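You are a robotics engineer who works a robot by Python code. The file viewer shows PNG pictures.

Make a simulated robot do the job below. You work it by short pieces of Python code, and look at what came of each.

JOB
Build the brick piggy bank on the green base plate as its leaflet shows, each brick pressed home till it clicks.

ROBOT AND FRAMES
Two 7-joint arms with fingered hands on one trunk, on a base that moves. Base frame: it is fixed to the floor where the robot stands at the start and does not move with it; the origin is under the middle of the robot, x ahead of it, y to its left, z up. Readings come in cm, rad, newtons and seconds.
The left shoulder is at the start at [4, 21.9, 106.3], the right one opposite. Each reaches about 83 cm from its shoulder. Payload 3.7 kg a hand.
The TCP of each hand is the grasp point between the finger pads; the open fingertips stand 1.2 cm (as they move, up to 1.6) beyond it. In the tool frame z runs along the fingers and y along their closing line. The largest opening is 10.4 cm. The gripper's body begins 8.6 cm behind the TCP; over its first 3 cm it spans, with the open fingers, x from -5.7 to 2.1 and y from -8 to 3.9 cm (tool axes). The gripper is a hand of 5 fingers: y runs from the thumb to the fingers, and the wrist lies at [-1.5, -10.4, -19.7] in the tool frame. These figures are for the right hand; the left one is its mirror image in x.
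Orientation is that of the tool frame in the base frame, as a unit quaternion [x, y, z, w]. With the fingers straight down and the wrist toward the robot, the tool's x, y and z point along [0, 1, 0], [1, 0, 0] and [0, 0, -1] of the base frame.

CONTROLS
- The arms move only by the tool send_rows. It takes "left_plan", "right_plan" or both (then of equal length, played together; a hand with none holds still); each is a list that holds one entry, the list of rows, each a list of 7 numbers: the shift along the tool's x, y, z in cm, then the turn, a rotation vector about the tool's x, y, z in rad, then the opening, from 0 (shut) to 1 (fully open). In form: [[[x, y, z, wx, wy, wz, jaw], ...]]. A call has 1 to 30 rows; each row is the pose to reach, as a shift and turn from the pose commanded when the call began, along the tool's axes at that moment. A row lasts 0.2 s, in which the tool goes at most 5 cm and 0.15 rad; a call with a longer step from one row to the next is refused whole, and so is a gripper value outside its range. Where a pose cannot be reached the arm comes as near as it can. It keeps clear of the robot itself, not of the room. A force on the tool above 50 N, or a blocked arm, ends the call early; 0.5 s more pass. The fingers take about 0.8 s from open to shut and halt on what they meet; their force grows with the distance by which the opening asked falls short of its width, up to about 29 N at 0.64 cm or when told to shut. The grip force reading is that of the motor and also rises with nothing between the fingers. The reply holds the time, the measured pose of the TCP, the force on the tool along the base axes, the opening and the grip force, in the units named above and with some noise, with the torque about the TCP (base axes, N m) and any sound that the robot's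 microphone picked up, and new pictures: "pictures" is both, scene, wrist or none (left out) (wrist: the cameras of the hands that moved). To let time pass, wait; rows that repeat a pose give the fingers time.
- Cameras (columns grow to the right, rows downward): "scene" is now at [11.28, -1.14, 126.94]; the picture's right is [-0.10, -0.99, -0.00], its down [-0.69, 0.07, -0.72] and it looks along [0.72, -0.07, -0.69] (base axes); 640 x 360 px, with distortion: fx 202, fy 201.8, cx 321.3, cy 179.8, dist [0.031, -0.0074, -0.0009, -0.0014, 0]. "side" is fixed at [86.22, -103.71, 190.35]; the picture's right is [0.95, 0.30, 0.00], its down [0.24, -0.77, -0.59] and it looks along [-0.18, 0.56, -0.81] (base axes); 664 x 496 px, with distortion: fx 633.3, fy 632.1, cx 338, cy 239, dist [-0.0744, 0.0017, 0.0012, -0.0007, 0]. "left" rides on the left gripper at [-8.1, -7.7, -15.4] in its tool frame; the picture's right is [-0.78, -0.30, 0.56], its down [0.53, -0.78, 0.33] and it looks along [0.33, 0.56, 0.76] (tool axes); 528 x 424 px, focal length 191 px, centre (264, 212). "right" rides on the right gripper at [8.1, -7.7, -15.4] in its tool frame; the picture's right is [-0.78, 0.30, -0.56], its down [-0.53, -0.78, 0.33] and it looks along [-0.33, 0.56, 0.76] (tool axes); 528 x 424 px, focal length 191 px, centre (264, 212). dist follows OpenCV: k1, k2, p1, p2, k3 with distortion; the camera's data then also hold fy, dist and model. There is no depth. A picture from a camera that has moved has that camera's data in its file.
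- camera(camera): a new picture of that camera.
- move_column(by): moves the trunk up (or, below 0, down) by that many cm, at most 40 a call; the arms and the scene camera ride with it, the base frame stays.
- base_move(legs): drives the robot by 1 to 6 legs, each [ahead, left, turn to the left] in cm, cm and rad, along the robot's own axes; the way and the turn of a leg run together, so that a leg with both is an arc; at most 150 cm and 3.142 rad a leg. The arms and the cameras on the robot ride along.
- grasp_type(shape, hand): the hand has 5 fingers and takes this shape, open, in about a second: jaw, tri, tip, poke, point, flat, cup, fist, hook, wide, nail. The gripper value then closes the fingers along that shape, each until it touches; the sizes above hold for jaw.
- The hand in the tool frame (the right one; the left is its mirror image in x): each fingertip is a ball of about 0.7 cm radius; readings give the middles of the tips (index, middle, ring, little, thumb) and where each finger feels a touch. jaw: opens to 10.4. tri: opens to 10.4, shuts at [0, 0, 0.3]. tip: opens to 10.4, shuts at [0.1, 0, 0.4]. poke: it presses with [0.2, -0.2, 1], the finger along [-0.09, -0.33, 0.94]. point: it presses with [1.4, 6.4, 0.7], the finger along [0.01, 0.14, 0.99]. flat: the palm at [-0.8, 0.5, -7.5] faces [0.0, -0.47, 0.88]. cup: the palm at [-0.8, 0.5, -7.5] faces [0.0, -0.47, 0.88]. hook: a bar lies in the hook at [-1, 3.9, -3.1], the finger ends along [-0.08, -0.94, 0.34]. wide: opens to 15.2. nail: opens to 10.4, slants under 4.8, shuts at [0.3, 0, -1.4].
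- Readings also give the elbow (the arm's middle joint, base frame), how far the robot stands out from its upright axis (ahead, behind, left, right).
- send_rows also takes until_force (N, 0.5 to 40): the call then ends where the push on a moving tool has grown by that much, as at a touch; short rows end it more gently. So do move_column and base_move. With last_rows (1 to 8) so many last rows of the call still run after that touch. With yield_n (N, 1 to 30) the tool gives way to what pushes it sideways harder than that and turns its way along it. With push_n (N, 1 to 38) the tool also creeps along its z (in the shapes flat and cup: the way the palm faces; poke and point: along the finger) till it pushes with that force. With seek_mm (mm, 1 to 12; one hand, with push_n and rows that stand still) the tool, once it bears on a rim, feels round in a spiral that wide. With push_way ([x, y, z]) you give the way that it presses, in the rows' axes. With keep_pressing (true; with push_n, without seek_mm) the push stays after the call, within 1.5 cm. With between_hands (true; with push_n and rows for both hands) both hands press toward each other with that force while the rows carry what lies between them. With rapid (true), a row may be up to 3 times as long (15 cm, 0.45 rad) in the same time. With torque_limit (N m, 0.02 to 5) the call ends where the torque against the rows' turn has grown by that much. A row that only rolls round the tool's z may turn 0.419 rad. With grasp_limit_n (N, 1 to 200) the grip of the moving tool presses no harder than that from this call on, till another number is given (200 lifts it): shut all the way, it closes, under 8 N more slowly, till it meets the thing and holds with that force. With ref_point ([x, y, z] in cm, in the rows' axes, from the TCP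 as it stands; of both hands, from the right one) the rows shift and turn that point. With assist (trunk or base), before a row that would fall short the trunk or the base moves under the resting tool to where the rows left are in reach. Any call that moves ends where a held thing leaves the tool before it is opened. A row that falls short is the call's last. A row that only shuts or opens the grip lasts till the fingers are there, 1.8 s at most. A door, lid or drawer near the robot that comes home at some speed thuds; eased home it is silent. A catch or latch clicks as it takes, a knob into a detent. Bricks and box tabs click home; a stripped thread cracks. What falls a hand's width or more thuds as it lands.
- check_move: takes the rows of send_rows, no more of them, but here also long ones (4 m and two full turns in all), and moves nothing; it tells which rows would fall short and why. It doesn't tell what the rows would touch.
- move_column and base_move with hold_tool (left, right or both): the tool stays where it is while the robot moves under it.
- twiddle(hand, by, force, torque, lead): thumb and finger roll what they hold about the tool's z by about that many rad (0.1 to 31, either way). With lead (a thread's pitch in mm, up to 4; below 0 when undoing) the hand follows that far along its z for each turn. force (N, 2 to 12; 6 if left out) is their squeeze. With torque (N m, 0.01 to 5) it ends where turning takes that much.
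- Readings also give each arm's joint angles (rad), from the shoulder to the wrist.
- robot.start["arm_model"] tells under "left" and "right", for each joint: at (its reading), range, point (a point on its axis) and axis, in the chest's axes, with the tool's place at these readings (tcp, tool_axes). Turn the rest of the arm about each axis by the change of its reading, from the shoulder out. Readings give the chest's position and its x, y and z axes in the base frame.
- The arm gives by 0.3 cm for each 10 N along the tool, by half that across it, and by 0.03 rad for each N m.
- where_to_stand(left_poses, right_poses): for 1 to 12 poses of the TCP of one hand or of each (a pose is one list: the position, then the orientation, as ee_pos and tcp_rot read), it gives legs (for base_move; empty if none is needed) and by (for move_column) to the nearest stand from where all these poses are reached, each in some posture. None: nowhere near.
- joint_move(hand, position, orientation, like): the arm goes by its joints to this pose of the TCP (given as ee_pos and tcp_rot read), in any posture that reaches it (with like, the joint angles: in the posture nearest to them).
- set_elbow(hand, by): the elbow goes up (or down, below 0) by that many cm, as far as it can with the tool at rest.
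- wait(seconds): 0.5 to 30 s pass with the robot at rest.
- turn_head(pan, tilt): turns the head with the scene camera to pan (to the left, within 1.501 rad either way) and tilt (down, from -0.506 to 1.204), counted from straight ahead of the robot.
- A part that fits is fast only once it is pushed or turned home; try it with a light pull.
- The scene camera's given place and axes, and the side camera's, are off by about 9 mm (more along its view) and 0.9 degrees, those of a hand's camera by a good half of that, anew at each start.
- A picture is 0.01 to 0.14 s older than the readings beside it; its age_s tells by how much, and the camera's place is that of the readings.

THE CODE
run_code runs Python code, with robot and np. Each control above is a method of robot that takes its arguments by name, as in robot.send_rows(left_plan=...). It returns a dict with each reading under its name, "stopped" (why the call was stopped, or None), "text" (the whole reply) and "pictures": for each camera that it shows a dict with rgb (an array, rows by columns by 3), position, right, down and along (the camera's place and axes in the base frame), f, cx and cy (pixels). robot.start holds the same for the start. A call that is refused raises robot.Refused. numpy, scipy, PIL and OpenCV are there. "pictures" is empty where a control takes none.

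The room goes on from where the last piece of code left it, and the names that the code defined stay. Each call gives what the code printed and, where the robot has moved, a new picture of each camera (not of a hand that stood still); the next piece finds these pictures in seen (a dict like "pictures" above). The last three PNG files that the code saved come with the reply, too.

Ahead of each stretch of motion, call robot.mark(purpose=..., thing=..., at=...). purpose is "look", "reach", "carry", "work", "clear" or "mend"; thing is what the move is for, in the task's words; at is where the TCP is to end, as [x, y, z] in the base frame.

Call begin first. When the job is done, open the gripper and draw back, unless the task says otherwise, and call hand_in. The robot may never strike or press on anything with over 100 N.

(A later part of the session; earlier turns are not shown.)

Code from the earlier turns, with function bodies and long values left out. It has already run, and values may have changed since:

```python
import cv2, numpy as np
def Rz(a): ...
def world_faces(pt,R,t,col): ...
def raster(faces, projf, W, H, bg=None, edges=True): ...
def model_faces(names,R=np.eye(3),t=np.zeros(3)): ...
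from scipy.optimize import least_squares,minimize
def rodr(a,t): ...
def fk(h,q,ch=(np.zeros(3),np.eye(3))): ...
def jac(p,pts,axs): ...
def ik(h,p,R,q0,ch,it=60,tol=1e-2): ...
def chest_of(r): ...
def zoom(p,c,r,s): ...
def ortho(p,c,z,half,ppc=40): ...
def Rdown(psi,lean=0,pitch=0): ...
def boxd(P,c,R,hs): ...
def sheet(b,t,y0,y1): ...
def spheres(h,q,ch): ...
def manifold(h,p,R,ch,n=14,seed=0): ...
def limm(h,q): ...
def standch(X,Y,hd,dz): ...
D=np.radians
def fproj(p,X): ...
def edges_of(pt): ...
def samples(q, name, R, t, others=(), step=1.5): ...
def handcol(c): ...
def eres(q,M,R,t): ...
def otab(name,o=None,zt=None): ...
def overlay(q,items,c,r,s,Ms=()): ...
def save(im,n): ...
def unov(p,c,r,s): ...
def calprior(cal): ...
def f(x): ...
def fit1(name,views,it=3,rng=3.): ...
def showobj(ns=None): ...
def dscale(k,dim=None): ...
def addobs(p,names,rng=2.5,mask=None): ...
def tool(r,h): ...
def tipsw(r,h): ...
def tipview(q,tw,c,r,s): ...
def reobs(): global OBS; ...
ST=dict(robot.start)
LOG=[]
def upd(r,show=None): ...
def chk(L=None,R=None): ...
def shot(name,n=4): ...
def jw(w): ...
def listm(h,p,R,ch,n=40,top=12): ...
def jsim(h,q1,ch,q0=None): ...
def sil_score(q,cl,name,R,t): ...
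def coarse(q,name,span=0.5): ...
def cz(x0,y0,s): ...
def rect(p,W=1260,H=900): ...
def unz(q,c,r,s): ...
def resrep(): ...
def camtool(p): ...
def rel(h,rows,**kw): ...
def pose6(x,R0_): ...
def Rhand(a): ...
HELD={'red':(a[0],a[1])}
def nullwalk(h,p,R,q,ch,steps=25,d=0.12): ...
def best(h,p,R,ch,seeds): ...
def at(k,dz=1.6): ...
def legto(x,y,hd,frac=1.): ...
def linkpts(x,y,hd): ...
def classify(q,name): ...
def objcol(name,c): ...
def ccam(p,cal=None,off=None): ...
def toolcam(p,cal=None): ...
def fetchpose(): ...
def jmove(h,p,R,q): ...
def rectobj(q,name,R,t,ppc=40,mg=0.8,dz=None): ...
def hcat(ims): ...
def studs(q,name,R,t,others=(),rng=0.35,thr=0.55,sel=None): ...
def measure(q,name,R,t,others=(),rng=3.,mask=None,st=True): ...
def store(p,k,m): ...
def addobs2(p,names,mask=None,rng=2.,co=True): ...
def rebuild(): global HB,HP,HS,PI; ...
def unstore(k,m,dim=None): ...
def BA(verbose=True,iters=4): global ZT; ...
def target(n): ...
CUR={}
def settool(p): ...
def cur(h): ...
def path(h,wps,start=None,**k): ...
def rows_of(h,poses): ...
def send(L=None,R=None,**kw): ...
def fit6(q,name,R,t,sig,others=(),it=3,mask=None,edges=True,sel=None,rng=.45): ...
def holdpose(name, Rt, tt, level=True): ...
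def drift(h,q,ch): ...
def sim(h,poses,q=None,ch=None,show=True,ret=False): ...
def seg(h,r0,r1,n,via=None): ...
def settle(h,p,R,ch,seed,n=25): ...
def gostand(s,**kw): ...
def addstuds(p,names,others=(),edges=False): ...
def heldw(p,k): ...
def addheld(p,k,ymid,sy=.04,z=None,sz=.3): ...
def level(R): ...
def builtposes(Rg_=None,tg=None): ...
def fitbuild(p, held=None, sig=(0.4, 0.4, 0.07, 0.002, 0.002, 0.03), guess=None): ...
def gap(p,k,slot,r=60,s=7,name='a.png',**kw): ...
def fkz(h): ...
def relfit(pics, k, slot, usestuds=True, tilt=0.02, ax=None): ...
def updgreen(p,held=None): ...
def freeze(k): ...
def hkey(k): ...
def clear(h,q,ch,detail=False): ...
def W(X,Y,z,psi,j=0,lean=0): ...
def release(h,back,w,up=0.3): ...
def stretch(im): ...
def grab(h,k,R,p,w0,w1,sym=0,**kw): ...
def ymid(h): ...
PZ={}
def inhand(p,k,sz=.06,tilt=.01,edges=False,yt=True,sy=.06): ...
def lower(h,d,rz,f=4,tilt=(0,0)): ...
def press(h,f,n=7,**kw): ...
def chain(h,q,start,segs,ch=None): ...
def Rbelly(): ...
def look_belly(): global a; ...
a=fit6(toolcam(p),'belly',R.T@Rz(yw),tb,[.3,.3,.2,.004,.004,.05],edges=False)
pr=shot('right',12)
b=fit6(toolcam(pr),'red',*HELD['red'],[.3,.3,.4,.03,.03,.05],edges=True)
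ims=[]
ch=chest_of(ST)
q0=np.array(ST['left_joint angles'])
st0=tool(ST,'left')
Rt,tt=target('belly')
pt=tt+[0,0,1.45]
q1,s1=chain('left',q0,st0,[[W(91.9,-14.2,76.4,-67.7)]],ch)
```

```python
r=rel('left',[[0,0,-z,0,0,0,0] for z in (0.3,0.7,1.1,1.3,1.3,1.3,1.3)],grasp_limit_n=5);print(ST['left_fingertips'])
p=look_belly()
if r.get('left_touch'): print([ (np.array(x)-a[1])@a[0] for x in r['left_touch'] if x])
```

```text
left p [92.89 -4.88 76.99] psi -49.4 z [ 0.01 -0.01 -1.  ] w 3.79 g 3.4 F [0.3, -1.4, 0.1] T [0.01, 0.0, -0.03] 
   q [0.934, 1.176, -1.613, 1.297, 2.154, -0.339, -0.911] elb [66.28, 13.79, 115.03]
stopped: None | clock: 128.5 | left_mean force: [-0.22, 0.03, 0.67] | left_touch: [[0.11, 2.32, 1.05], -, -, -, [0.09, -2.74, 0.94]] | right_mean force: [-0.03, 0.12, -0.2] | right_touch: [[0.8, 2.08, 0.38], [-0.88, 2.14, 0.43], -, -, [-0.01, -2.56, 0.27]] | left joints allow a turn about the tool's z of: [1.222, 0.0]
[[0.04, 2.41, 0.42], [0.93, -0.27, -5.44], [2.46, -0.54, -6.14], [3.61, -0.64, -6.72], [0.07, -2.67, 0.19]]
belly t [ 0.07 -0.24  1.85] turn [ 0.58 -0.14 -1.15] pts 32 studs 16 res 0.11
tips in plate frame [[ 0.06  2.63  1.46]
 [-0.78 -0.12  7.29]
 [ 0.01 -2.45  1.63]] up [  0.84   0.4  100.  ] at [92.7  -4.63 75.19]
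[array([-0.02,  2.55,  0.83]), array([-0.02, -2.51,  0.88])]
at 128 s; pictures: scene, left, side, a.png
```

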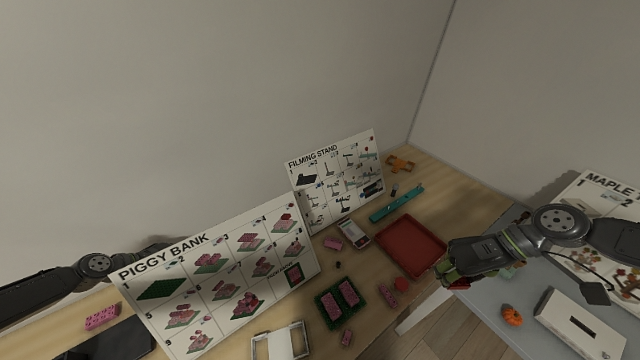

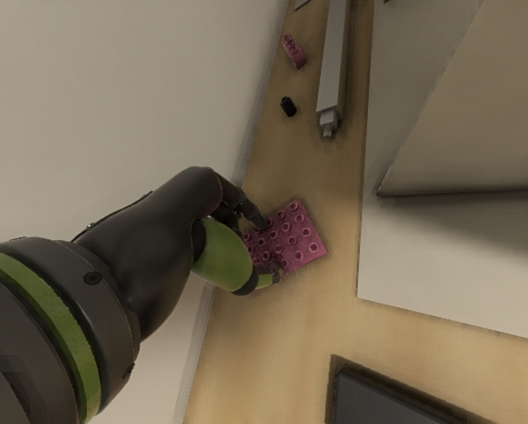

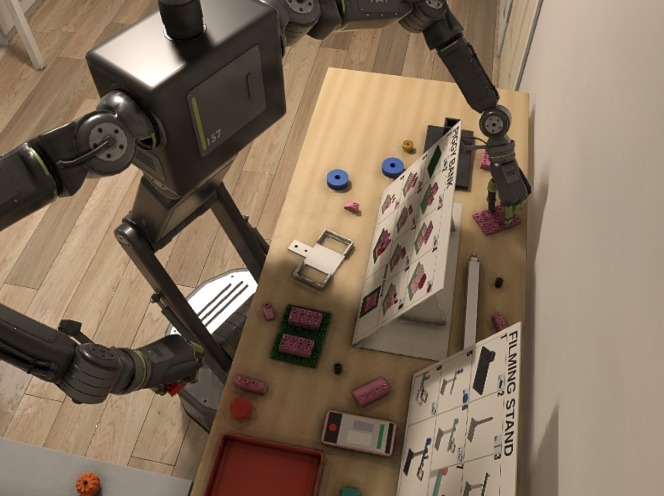

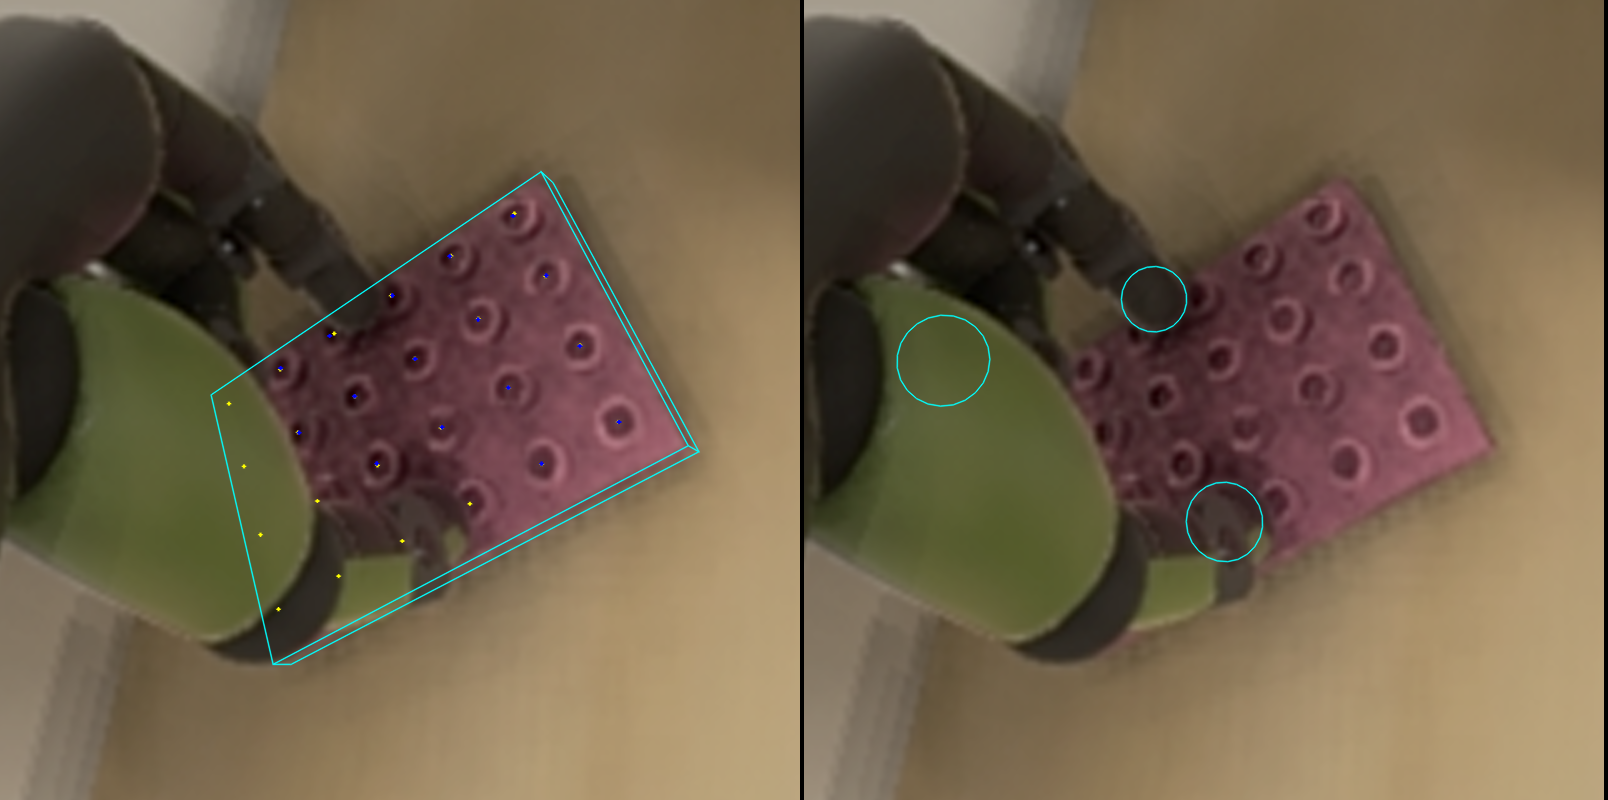

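```python
pprev=p
r=rel('left',[[0,0,-z,0,0,0,0] for z in (0.3,0.7,1.0,1.0,1.0)]);print(ST['left_fingertips'])
p=look_belly()
if r.get('left_touch'): print([ (np.array(x)-a[1])@a[0] for x in r['left_touch'] if x])
```

```text
left p [92.94 -4.81 77.52] psi -49.4 z [ 0.01 -0.01 -1.  ] w 2.67 g 0.1 F [1.0, 0.5, -0.5] T [-0.02, -0.03, -0.01] 
   q [0.951, 1.187, -1.62, 1.311, 2.133, -0.344, -0.885] elb [66.08, 13.95, 115.21]
stopped: stopped in row 3 (left hand): the held thing left the tool; the commanded pose is now the measured one | clock: 129.5 | right_touch: [[0.81, 2.05, 0.43], [-0.94, 2.07, 0.35], -, -, [0.02, -2.61, 0.26]] | left joints allow a turn about the tool's z of: [1.222, 0.0] | stopped in row 3 (left hand): the held thing left the tool; the commanded pose is now the measured one
[[-0.08, 1.7, 0.36], [0.94, -0.41, -4.66], [2.48, -0.74, -5.56], [3.6, -0.76, -6.21], [0.0, -2.21, 0.31]]
belly t [ 0.06 -0.26  2.48] turn [-0.4  -0.13  0.54] pts 34 studs 17 res 0.08
tips in plate frame [[ 0.15  1.95  2.13]
 [-0.79 -0.2   7.15]
 [ 0.09 -1.96  2.16]] up [ 0.4   1.01 99.99] at [92.71 -4.79 75.19]
at 130 s; pictures: scene, left, side, a.png
```

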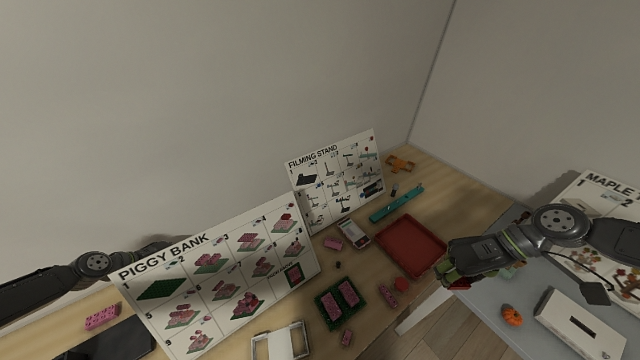

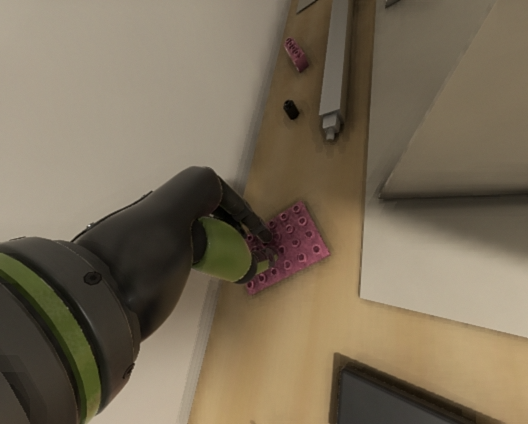

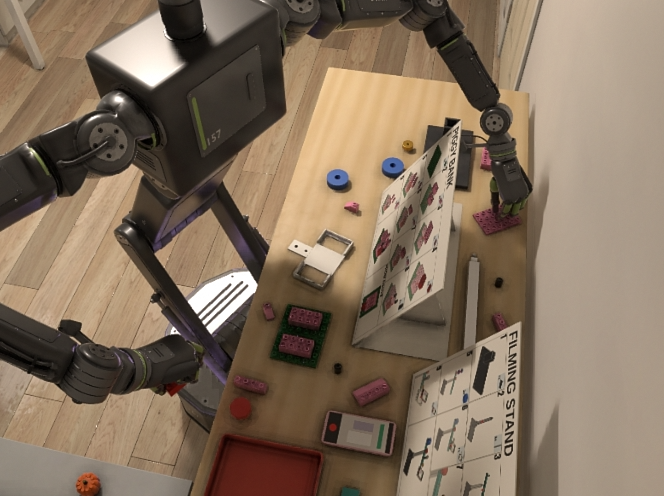

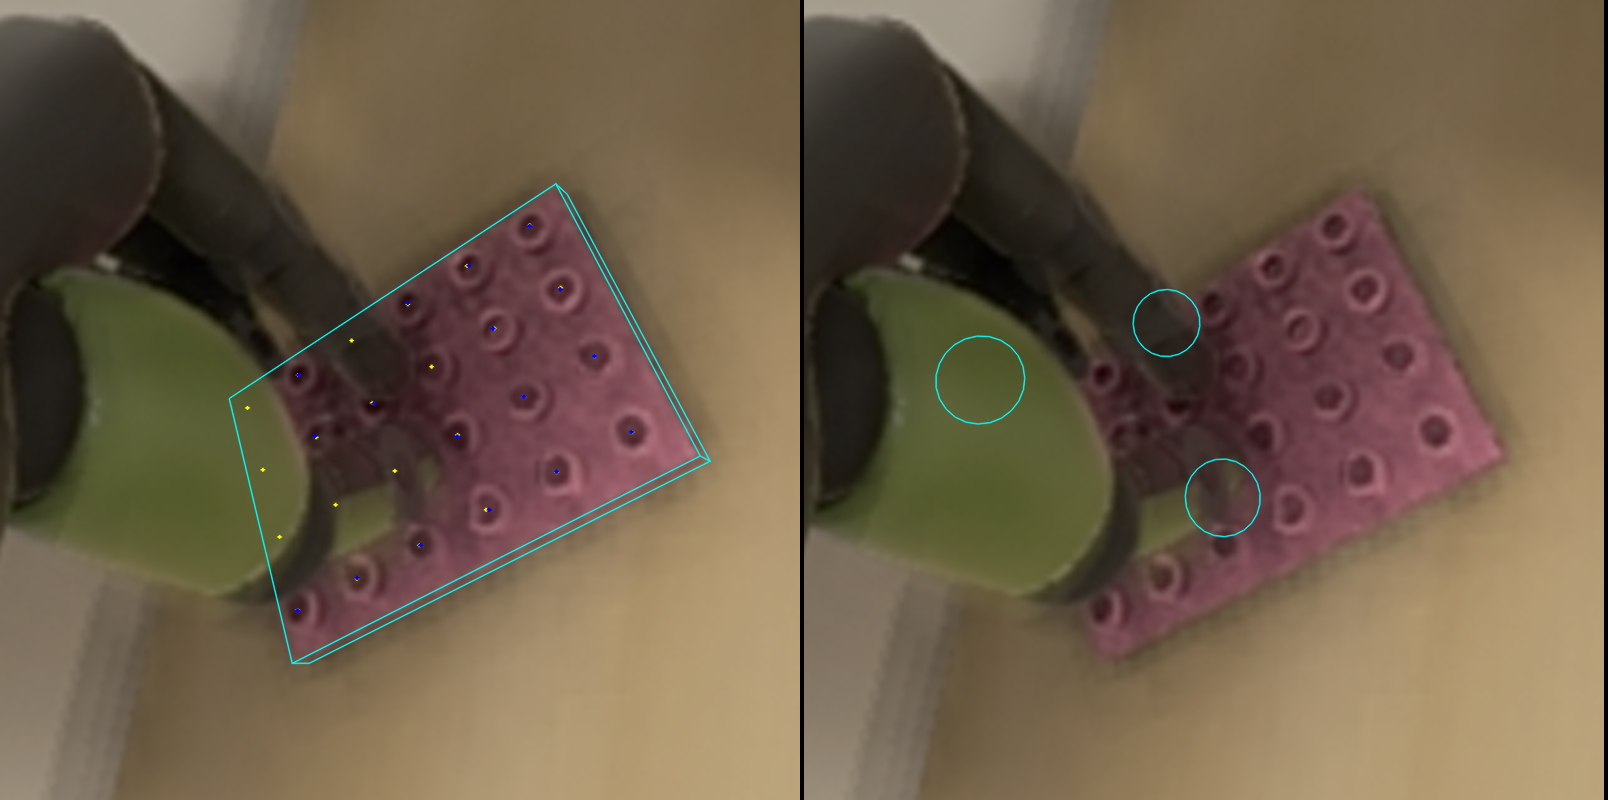

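```python
r=upd(robot.grasp_type(shape='nail',hand='left'),['left']);print(ST['left_fingertips'])
r=rel('left',[[0,-0.05,0,0,0,0,0.43]],grasp_limit_n=200);print(ST['left_fingertips']);CUR.clear()
p=look_belly()
```

```text
left p [92.94 -4.81 77.53] psi -49.4 z [ 0.01 -0.01 -1.  ] w 9.58 g 0.1 F [0.0, -0.5, 0.0] T [0.0, 0.0, 0.03] 
   q [0.951, 1.187, -1.62, 1.311, 2.133, -0.344, -0.883] elb [66.08, 13.95, 115.21]
stopped: None | clock: 131.4 | right_touch: [[0.83, 2.11, 0.39], [-0.77, 1.95, 0.3], -, -, [0.16, -2.64, 0.3]]
[[-0.01, 5.47, 0.39], [0.94, -0.41, -4.66], [2.59, -0.72, -5.51], [3.6, -0.76, -6.21], [-0.07, -5.61, 0.23]]
left p [92.94 -4.8  77.53] psi -49.4 z [ 0.01 -0.01 -1.  ] w 4.35 g 0.1 F [0.7, 0.5, 0.0] T [0.01, -0.04, -0.02] 
   q [0.951, 1.187, -1.62, 1.311, 2.133, -0.344, -0.883] elb [66.08, 13.95, 115.21]
stopped: None | clock: 133.2 | right_touch: [[0.84, 1.99, 0.46], [-0.76, 2.05, 0.32], -, -, [0.16, -2.7, 0.26]] | left joints allow a turn about the tool's z of: [1.222, 0.0]
[[-0.16, 2.78, -1.39], [0.94, -0.41, -4.66], [2.59, -0.72, -5.51], [3.6, -0.76, -6.21], [-0.11, -2.86, -1.51]]
belly t [ 0.07 -0.22  2.54] turn [-0.03  0.06  0.1 ] pts 32 studs 16 res 0.09
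tips in plate frame [[ 0.26  2.98  3.94]
 [-0.78 -0.23  7.21]
 [ 0.25 -2.66  4.03]] up [ 0.28  0.96 99.99] at [92.75 -4.8  75.12]
at 133 s; pictures: scene, left, side, a.png
```

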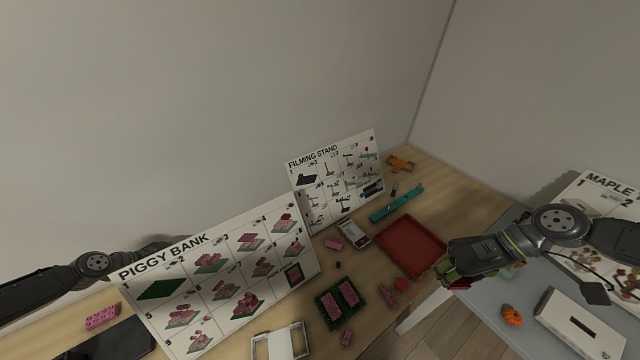

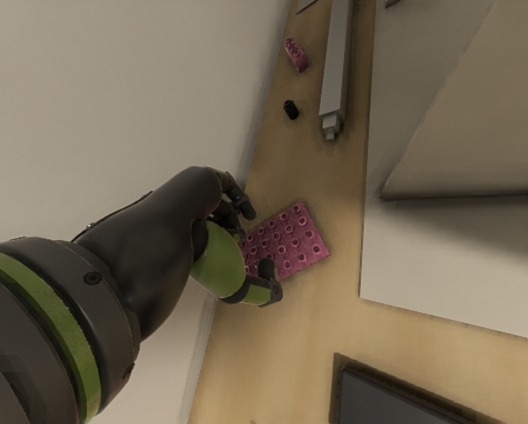

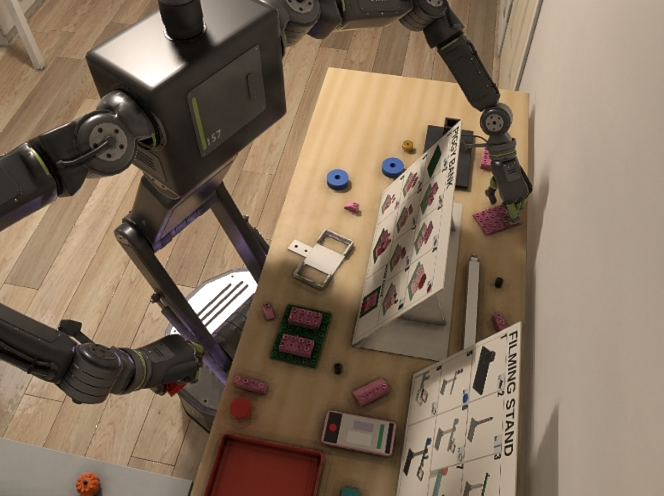

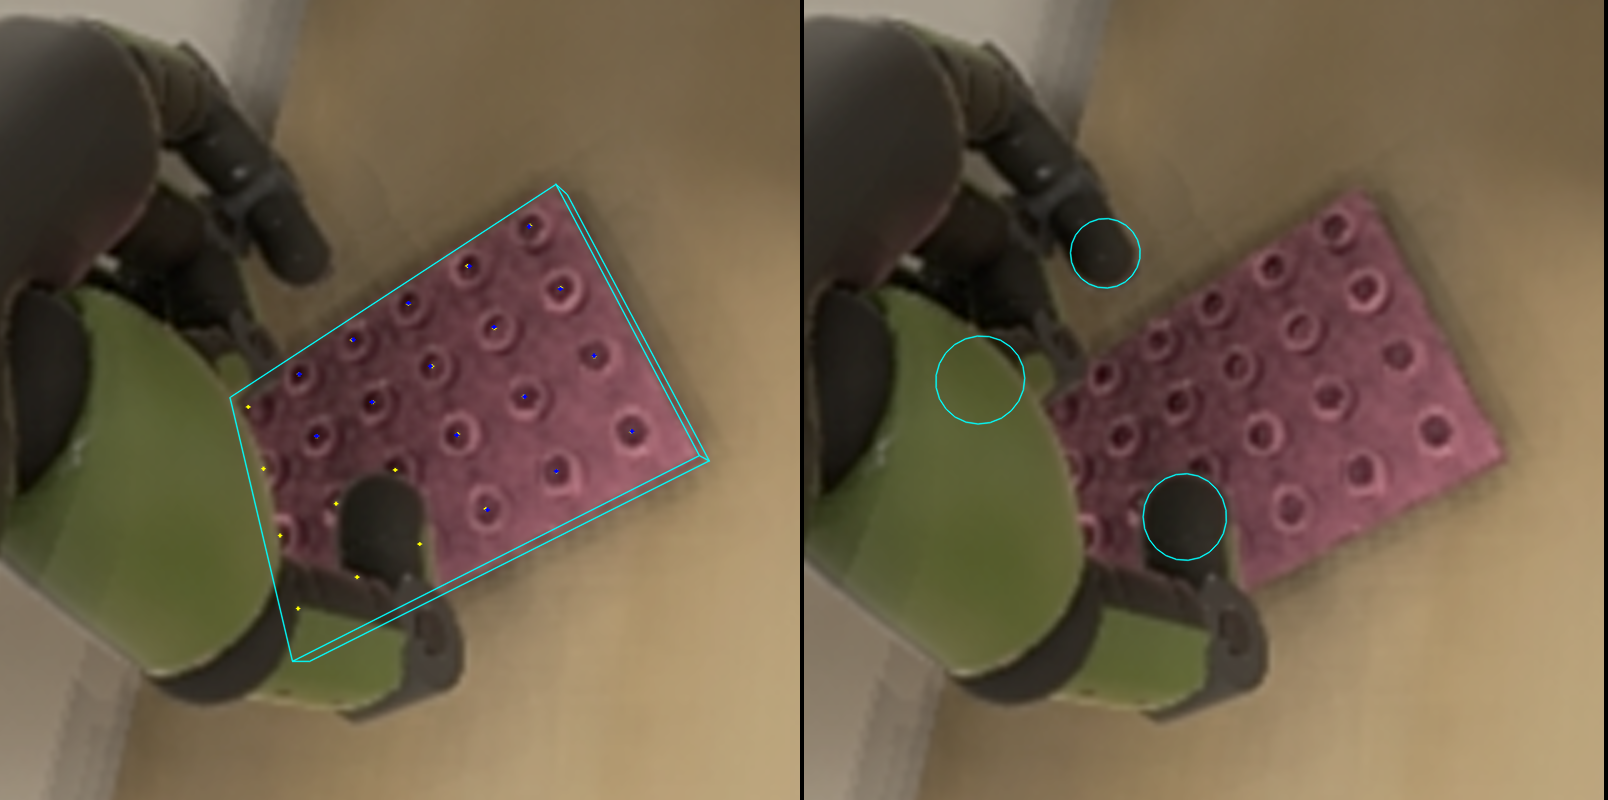

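```python
q_=toolcam(p);u,_=fproj(q_,np.array([[0,0,1.]]));x0=int(round(u[0,0]))-80;y0=int(round(u[0,1]))-80
def bp(X,Y,xp):
    uv=np.array([x0+(X-2)/5,y0+(Y-2)/5])
    s=least_squares(lambda a:fproj(q_,np.array([[xp,a[0],a[1]]]))[0][0]-uv,[0,0]);return s.x
for xp in(-0.55,-0.16,0.3): print('index nail corner',xp,bp(333,275,xp)-[2.78,-1.39])
for xp in(-0.8,-0.9,-1.0): print('thumb joint',xp,bp(428,635,xp)-[-2.86,-1.51])
for xp in(-0.7,-0.8): print('index joint',xp,bp(240,200,xp)-[2.78,-1.39])
p=shot('left',30)
im=cv2.resize(p['rgb'][y0+25:y0+150,x0+30:x0+105].astype(np.float32),None,fx=9,fy=9,interpolation=cv2.INTER_CUBIC)
save(np.clip((np.clip(im,0,255)/255)**0.55*300,0,255).astype(np.uint8),'a.png')
```

```text
index nail corner -0.55 [-0.71  0.26]
index nail corner -0.16 [-0.16  1.03]
index nail corner 0.3 [0.49 1.94]
thumb joint -0.8 [-2.27 -0.99]
thumb joint -0.9 [-2.31 -1.17]
thumb joint -1.0 [-2.36 -1.36]
index joint -0.7 [-0.22 -2.54]
index joint -0.8 [-0.37 -2.71]
at 133 s; pictures: a.png
```

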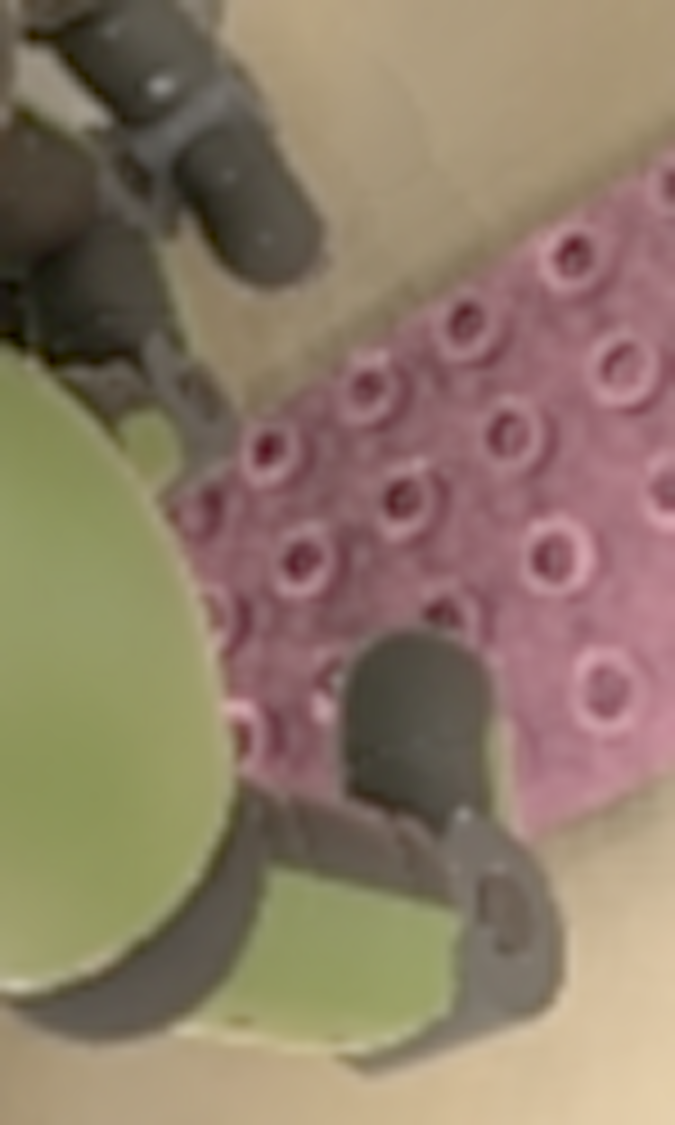

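```python
Rb,tb=HELD['belly']
robot.mark(purpose='mend',thing='pink 4x6 plate (nails on the rim studs)',at=[92.75,-4.8,75.3])
d=Rb@np.array([-0.25,-0.16,-1.7])
r=rel('left',[list(d*f)+[0,0,0,0.505] for f in(0.4,0.8,1.0)]);print(ST['left_fingertips'])
HELD['belly']=(Rb,tb-d);p=look_belly()
```

```text
left p [92.94 -4.74 75.92] psi -49.4 z [ 0.01 -0.01 -1.  ] w 5.21 g 0.0 F [-0.4, 0.3, 0.3] T [-0.04, -0.02, 0.01] 
   q [0.881, 1.152, -1.564, 1.251, 2.189, -0.346, -0.967] elb [66.26, 13.13, 114.01]
stopped: None | clock: 134.3 | right_touch: [[0.85, 2.08, 0.43], [-0.85, 1.96, 0.33], -, -, [0.13, -2.64, 0.34]] | left joints allow a turn about the tool's z of: [1.047, 0.0]
[[0.02, 3.27, -1.11], [0.94, -0.41, -4.66], [2.59, -0.72, -5.51], [3.6, -0.76, -6.21], [0.0, -3.37, -1.22]]
belly t [-0.03 -0.11  0.84] turn [-0.63  0.66 -0.06] pts 34 studs 17 res 0.16
tips in plate frame [[-0.07  3.39  1.93]
 [-0.96 -0.28  5.5 ]
 [-0.01 -3.25  2.08]] up [-1.17  1.34 99.98] at [92.84 -4.74 75.16]
at 134 s; pictures: scene, left, side, a.png
```

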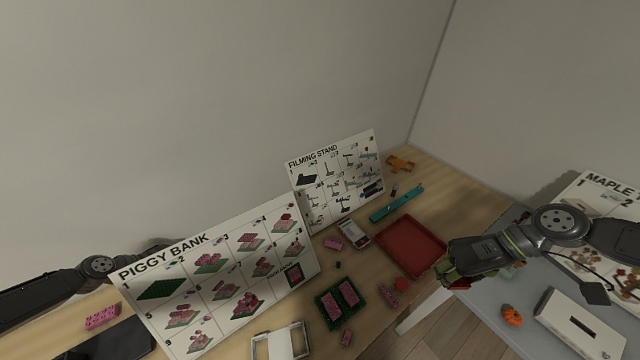

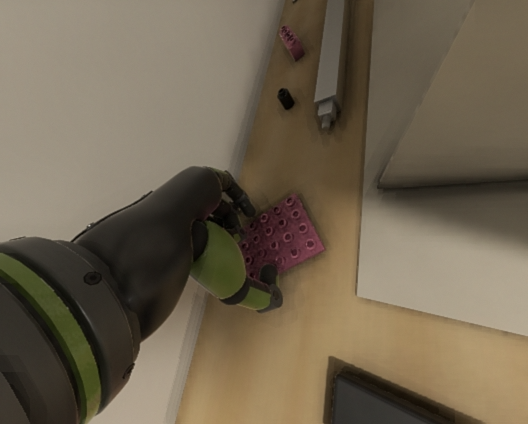

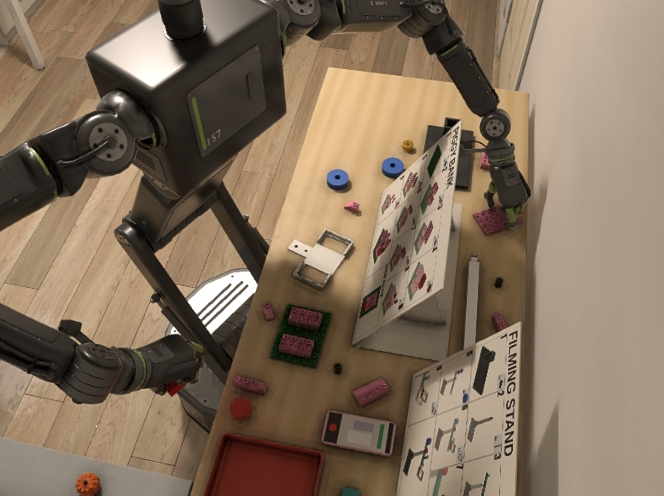

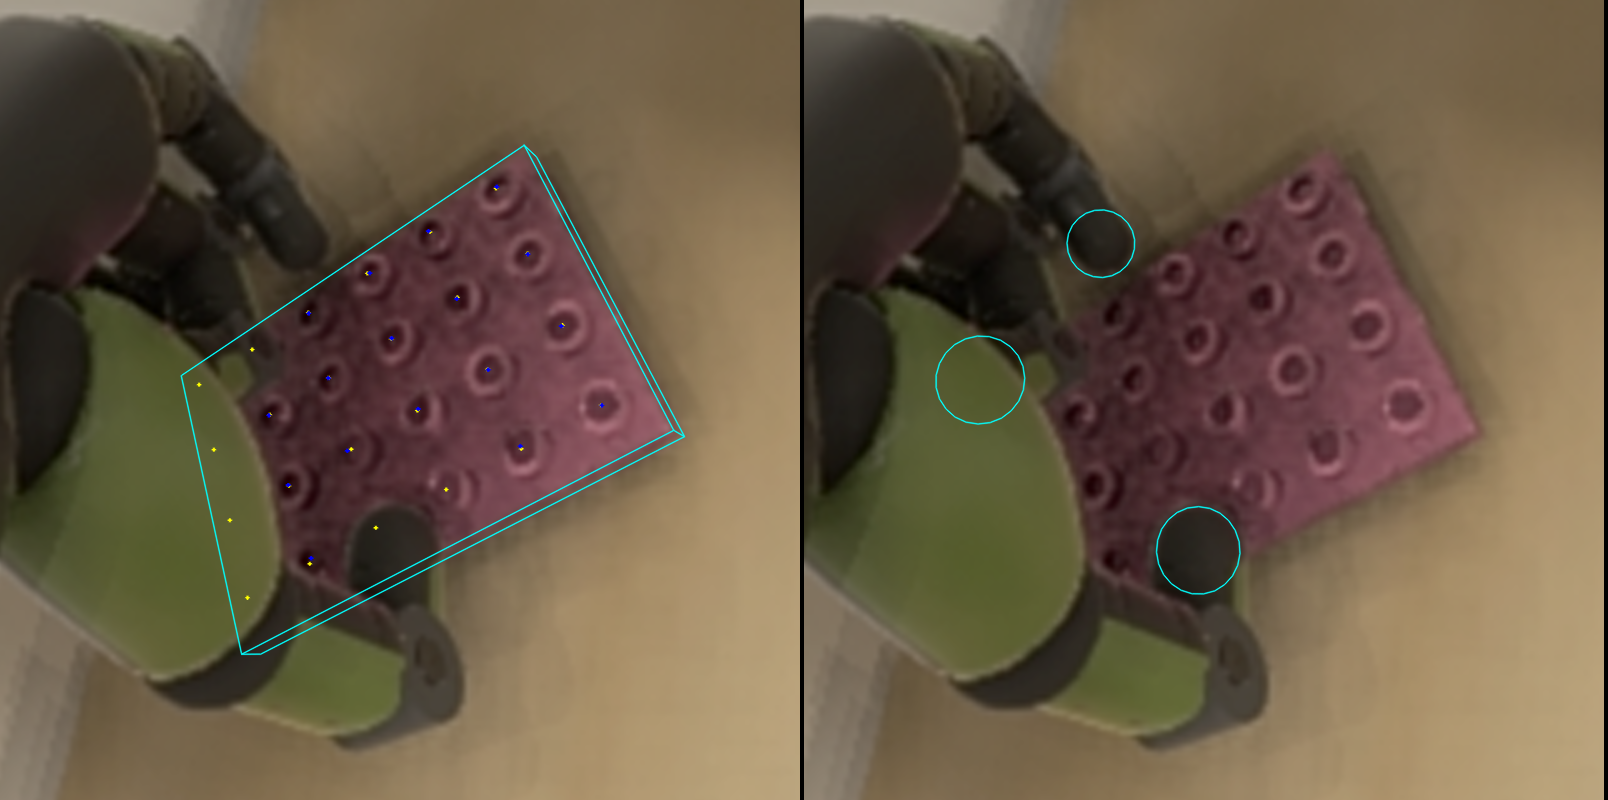

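```python
Rb,tb=HELD['belly']
r=rel('left',[list(Rb@np.array([0.03,-0.07,-z]))+[0,0,0,0.505] for z in(0.2,0.35,0.5,0.62,0.74,0.86)],until_force=2.5);print(ST['left_fingertips'])
HELD['belly']=(Rb,tb-[0,-.07,.55]);p=look_belly()
if r.get('left_touch'): print([ (np.array(x)-a[1])@a[0] for x in r['left_touch'] if x])
```

```text
left p [93.02 -4.67 75.36] psi -49.4 z [ 0.01 -0.01 -1.  ] w 5.22 g 0.0 F [0.9, 0.5, 0.8] T [0.02, 0.05, -0.01] 
   q [0.862, 1.141, -1.546, 1.234, 2.201, -0.347, -0.99] elb [66.24, 13.26, 113.97]
stopped: stopped in row 6 (left hand): the force on the tool changed by as much as was asked; the commanded pose now lies on the row's line, as far along as the tool got | clock: 136.1 | left_touch: [-, -, -, -, [0.43, -3.04, -0.3]] | right_touch: [[0.79, 2.04, 0.42], [-0.87, 2.07, 0.3], -, -, [-0.05, -2.72, 0.31]] | left joints allow a turn about the tool's z of: [1.047, 0.0] | stopped in row 6 (left hand): the force on the tool changed by as much as was asked; the commanded pose now lies on the row's line, as far along as the tool got
[[0.02, 3.27, -1.11], [0.94, -0.41, -4.66], [2.59, -0.72, -5.51], [3.6, -0.76, -6.21], [0.0, -3.37, -1.22]]
belly t [-0.08  0.02  0.45] turn [ 0.27  0.13 -0.11] pts 30 studs 15 res 0.13
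tips in plate frame [[-0.11  3.25  1.56]
 [-1.03 -0.43  5.11]
 [-0.07 -3.39  1.68]] up [-1.07  0.33 99.99] at [92.9  -4.65 74.9 ]
[array([-0.5 , -3.06,  0.76])]
at 136 s; pictures: scene, left, side, a.png
```

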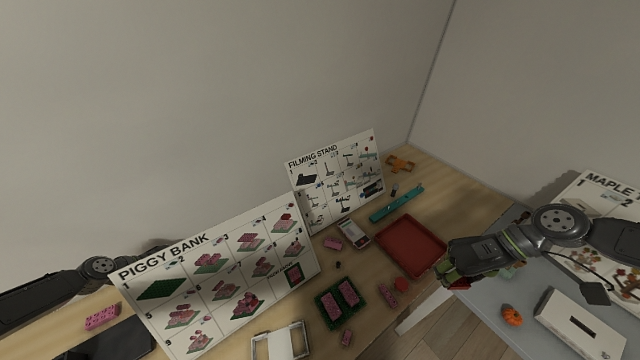

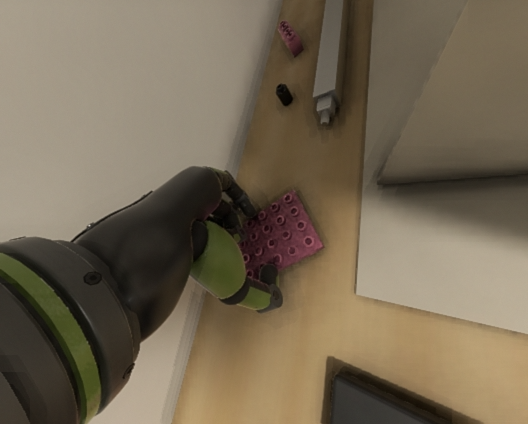

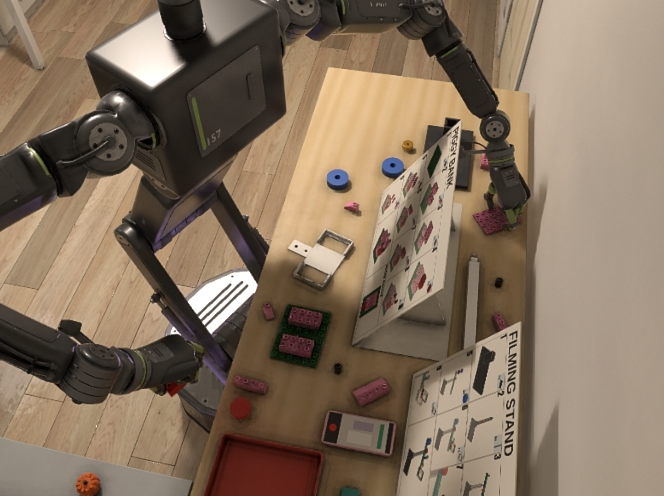

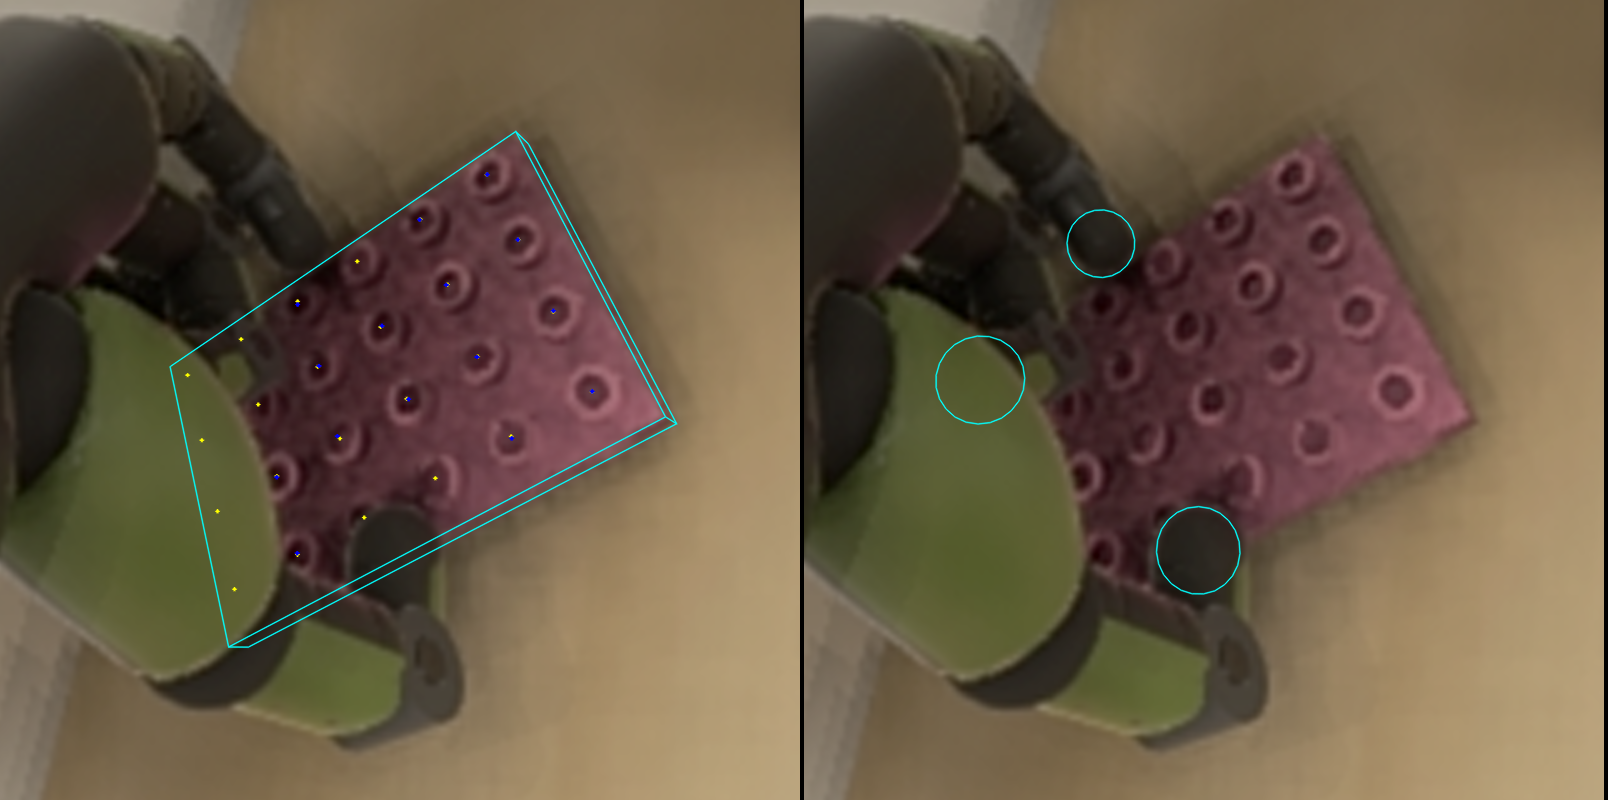

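```python
r=rel('left',[[-0.08,0.04,0.08,0.015,0,0,0.505]]*2+[[-0.08,0.04,0.08,0.015,0,0,0]]*6,grasp_limit_n=6,push_n=3);print(ST['left_fingertips'])
p=look_belly()
if r.get('left_touch'): print([ (np.array(x)-a[1])@a[0] for x in r['left_touch'] if x])
```

```text
left p [92.96 -4.75 75.1 ] psi -49.3 z [ 0.    0.01 -1.  ] w 4.74 g 6.0 F [-0.2, -0.9, 1.9] T [0.02, 0.04, 0.04] 
   q [0.88, 1.136, -1.573, 1.234, 2.169, -0.34, -0.951] elb [66.88, 13.08, 113.94]
stopped: None | clock: 138.6 | left_mean force: [-0.05, -0.16, 2.4] | left_touch: [[-0.11, 2.68, -0.52], -, -, -, [-0.27, -2.71, -0.61]] | right_mean force: [-0.09, -0.13, -0.31] | right_touch: [[0.8, 2.06, 0.43], [-0.83, 2.09, 0.34], -, -, [-0.03, -2.69, 0.28]] | left joints allow a turn about the tool's z of: [1.047, 0.0]
[[-0.1, 3.08, -1.35], [0.91, -0.18, -5.75], [2.48, -0.5, -6.48], [3.73, -0.54, -7.0], [-0.03, -3.14, -1.22]]
belly t [-0.04  0.1   0.26] turn [-1.19 -0.61 -1.53] pts 30 studs 15 res 0.13
tips in plate frame [[ 0.14  3.01  1.54]
 [-0.9  -0.13  6.02]
 [-0.07 -3.21  1.55]] up [-1.33  1.47 99.98] at [93.01 -4.83 75.02]
[array([0.14, 2.59, 0.72]), array([ 0.17, -2.79,  0.93])]
at 139 s; pictures: scene, left, side, a.png
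```

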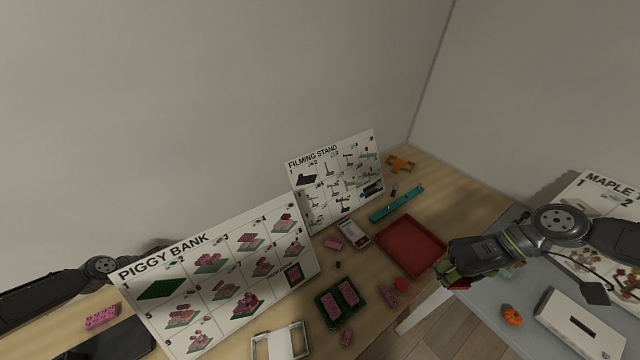

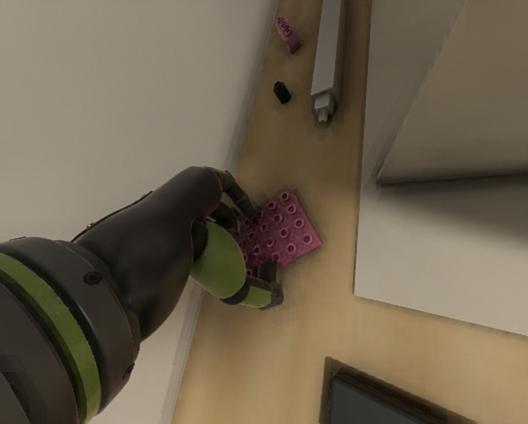

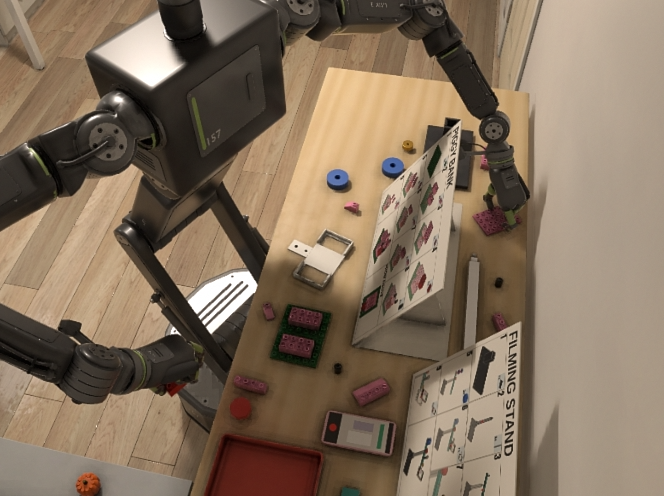

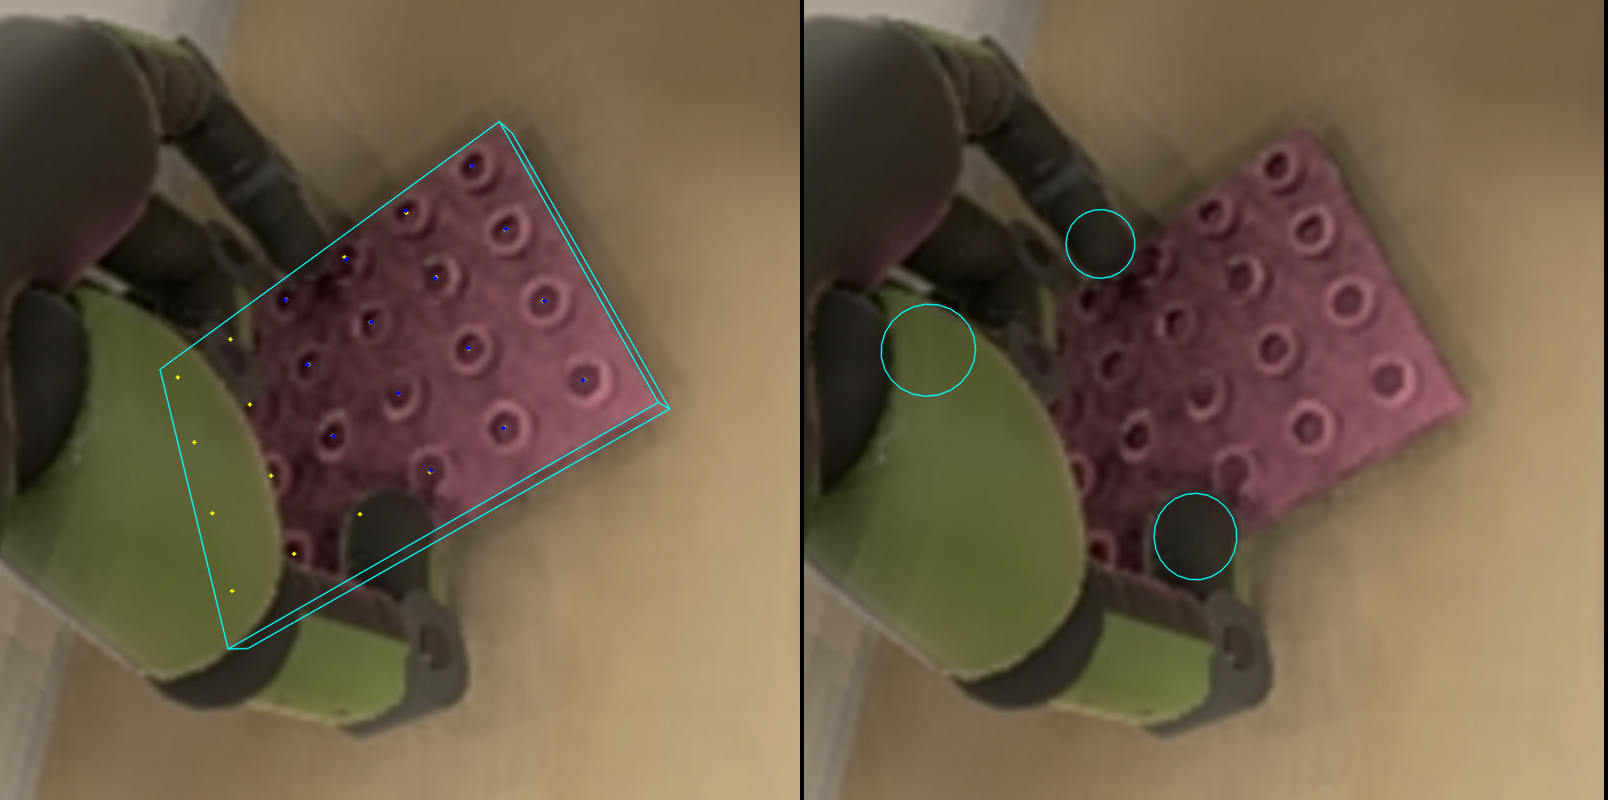

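```python
r=rel('left',[[0,0,-z,0,0,0,0] for z in (0.3,0.8,1.3,1.6,1.6)]);print(ST['left_fingertips'])
p=look_belly()
if r.get('left_touch'): print([ (np.array(x)-a[1])@a[0] for x in r['left_touch'] if x])
```

```text
left p [92.93 -4.75 76.65] psi -49.4 z [ 0.    0.01 -1.  ] w 4.76 g 6.3 F [1.0, 0.2, 0.4] T [0.02, -0.01, -0.02] 
   q [0.929, 1.173, -1.606, 1.29, 2.112, -0.346, -0.876] elb [66.12, 13.63, 114.88]
stopped: None | clock: 139.7 | left_touch: [[-0.06, 2.72, -0.63], -, -, -, [-0.18, -2.68, -0.59]] | right_touch: [[0.82, 2.06, 0.42], [-0.92, 2.09, 0.32], -, -, [0.02, -2.75, 0.29]] | left joints allow a turn about the tool's z of: [1.047, 0.0]
[[-0.1, 3.08, -1.35], [0.83, -0.2, -5.91], [2.48, -0.5, -6.48], [3.72, -0.53, -7.14], [-0.03, -3.08, -1.31]]
belly t [-0.06  0.06  0.23] turn [ 0.15 -0.12  0.03] pts 30 studs 15 res 0.13
tips in plate frame [[ 0.13  3.04  1.52]
 [-0.83 -0.13  6.15]
 [-0.08 -3.11  1.6 ]] up [-0.76  1.19 99.99] at [92.93 -4.73 76.53]
[array([0.07, 2.67, 0.81]), array([ 0.07, -2.73,  0.87])]
at 140 s; pictures: scene, left, side, a.png
```

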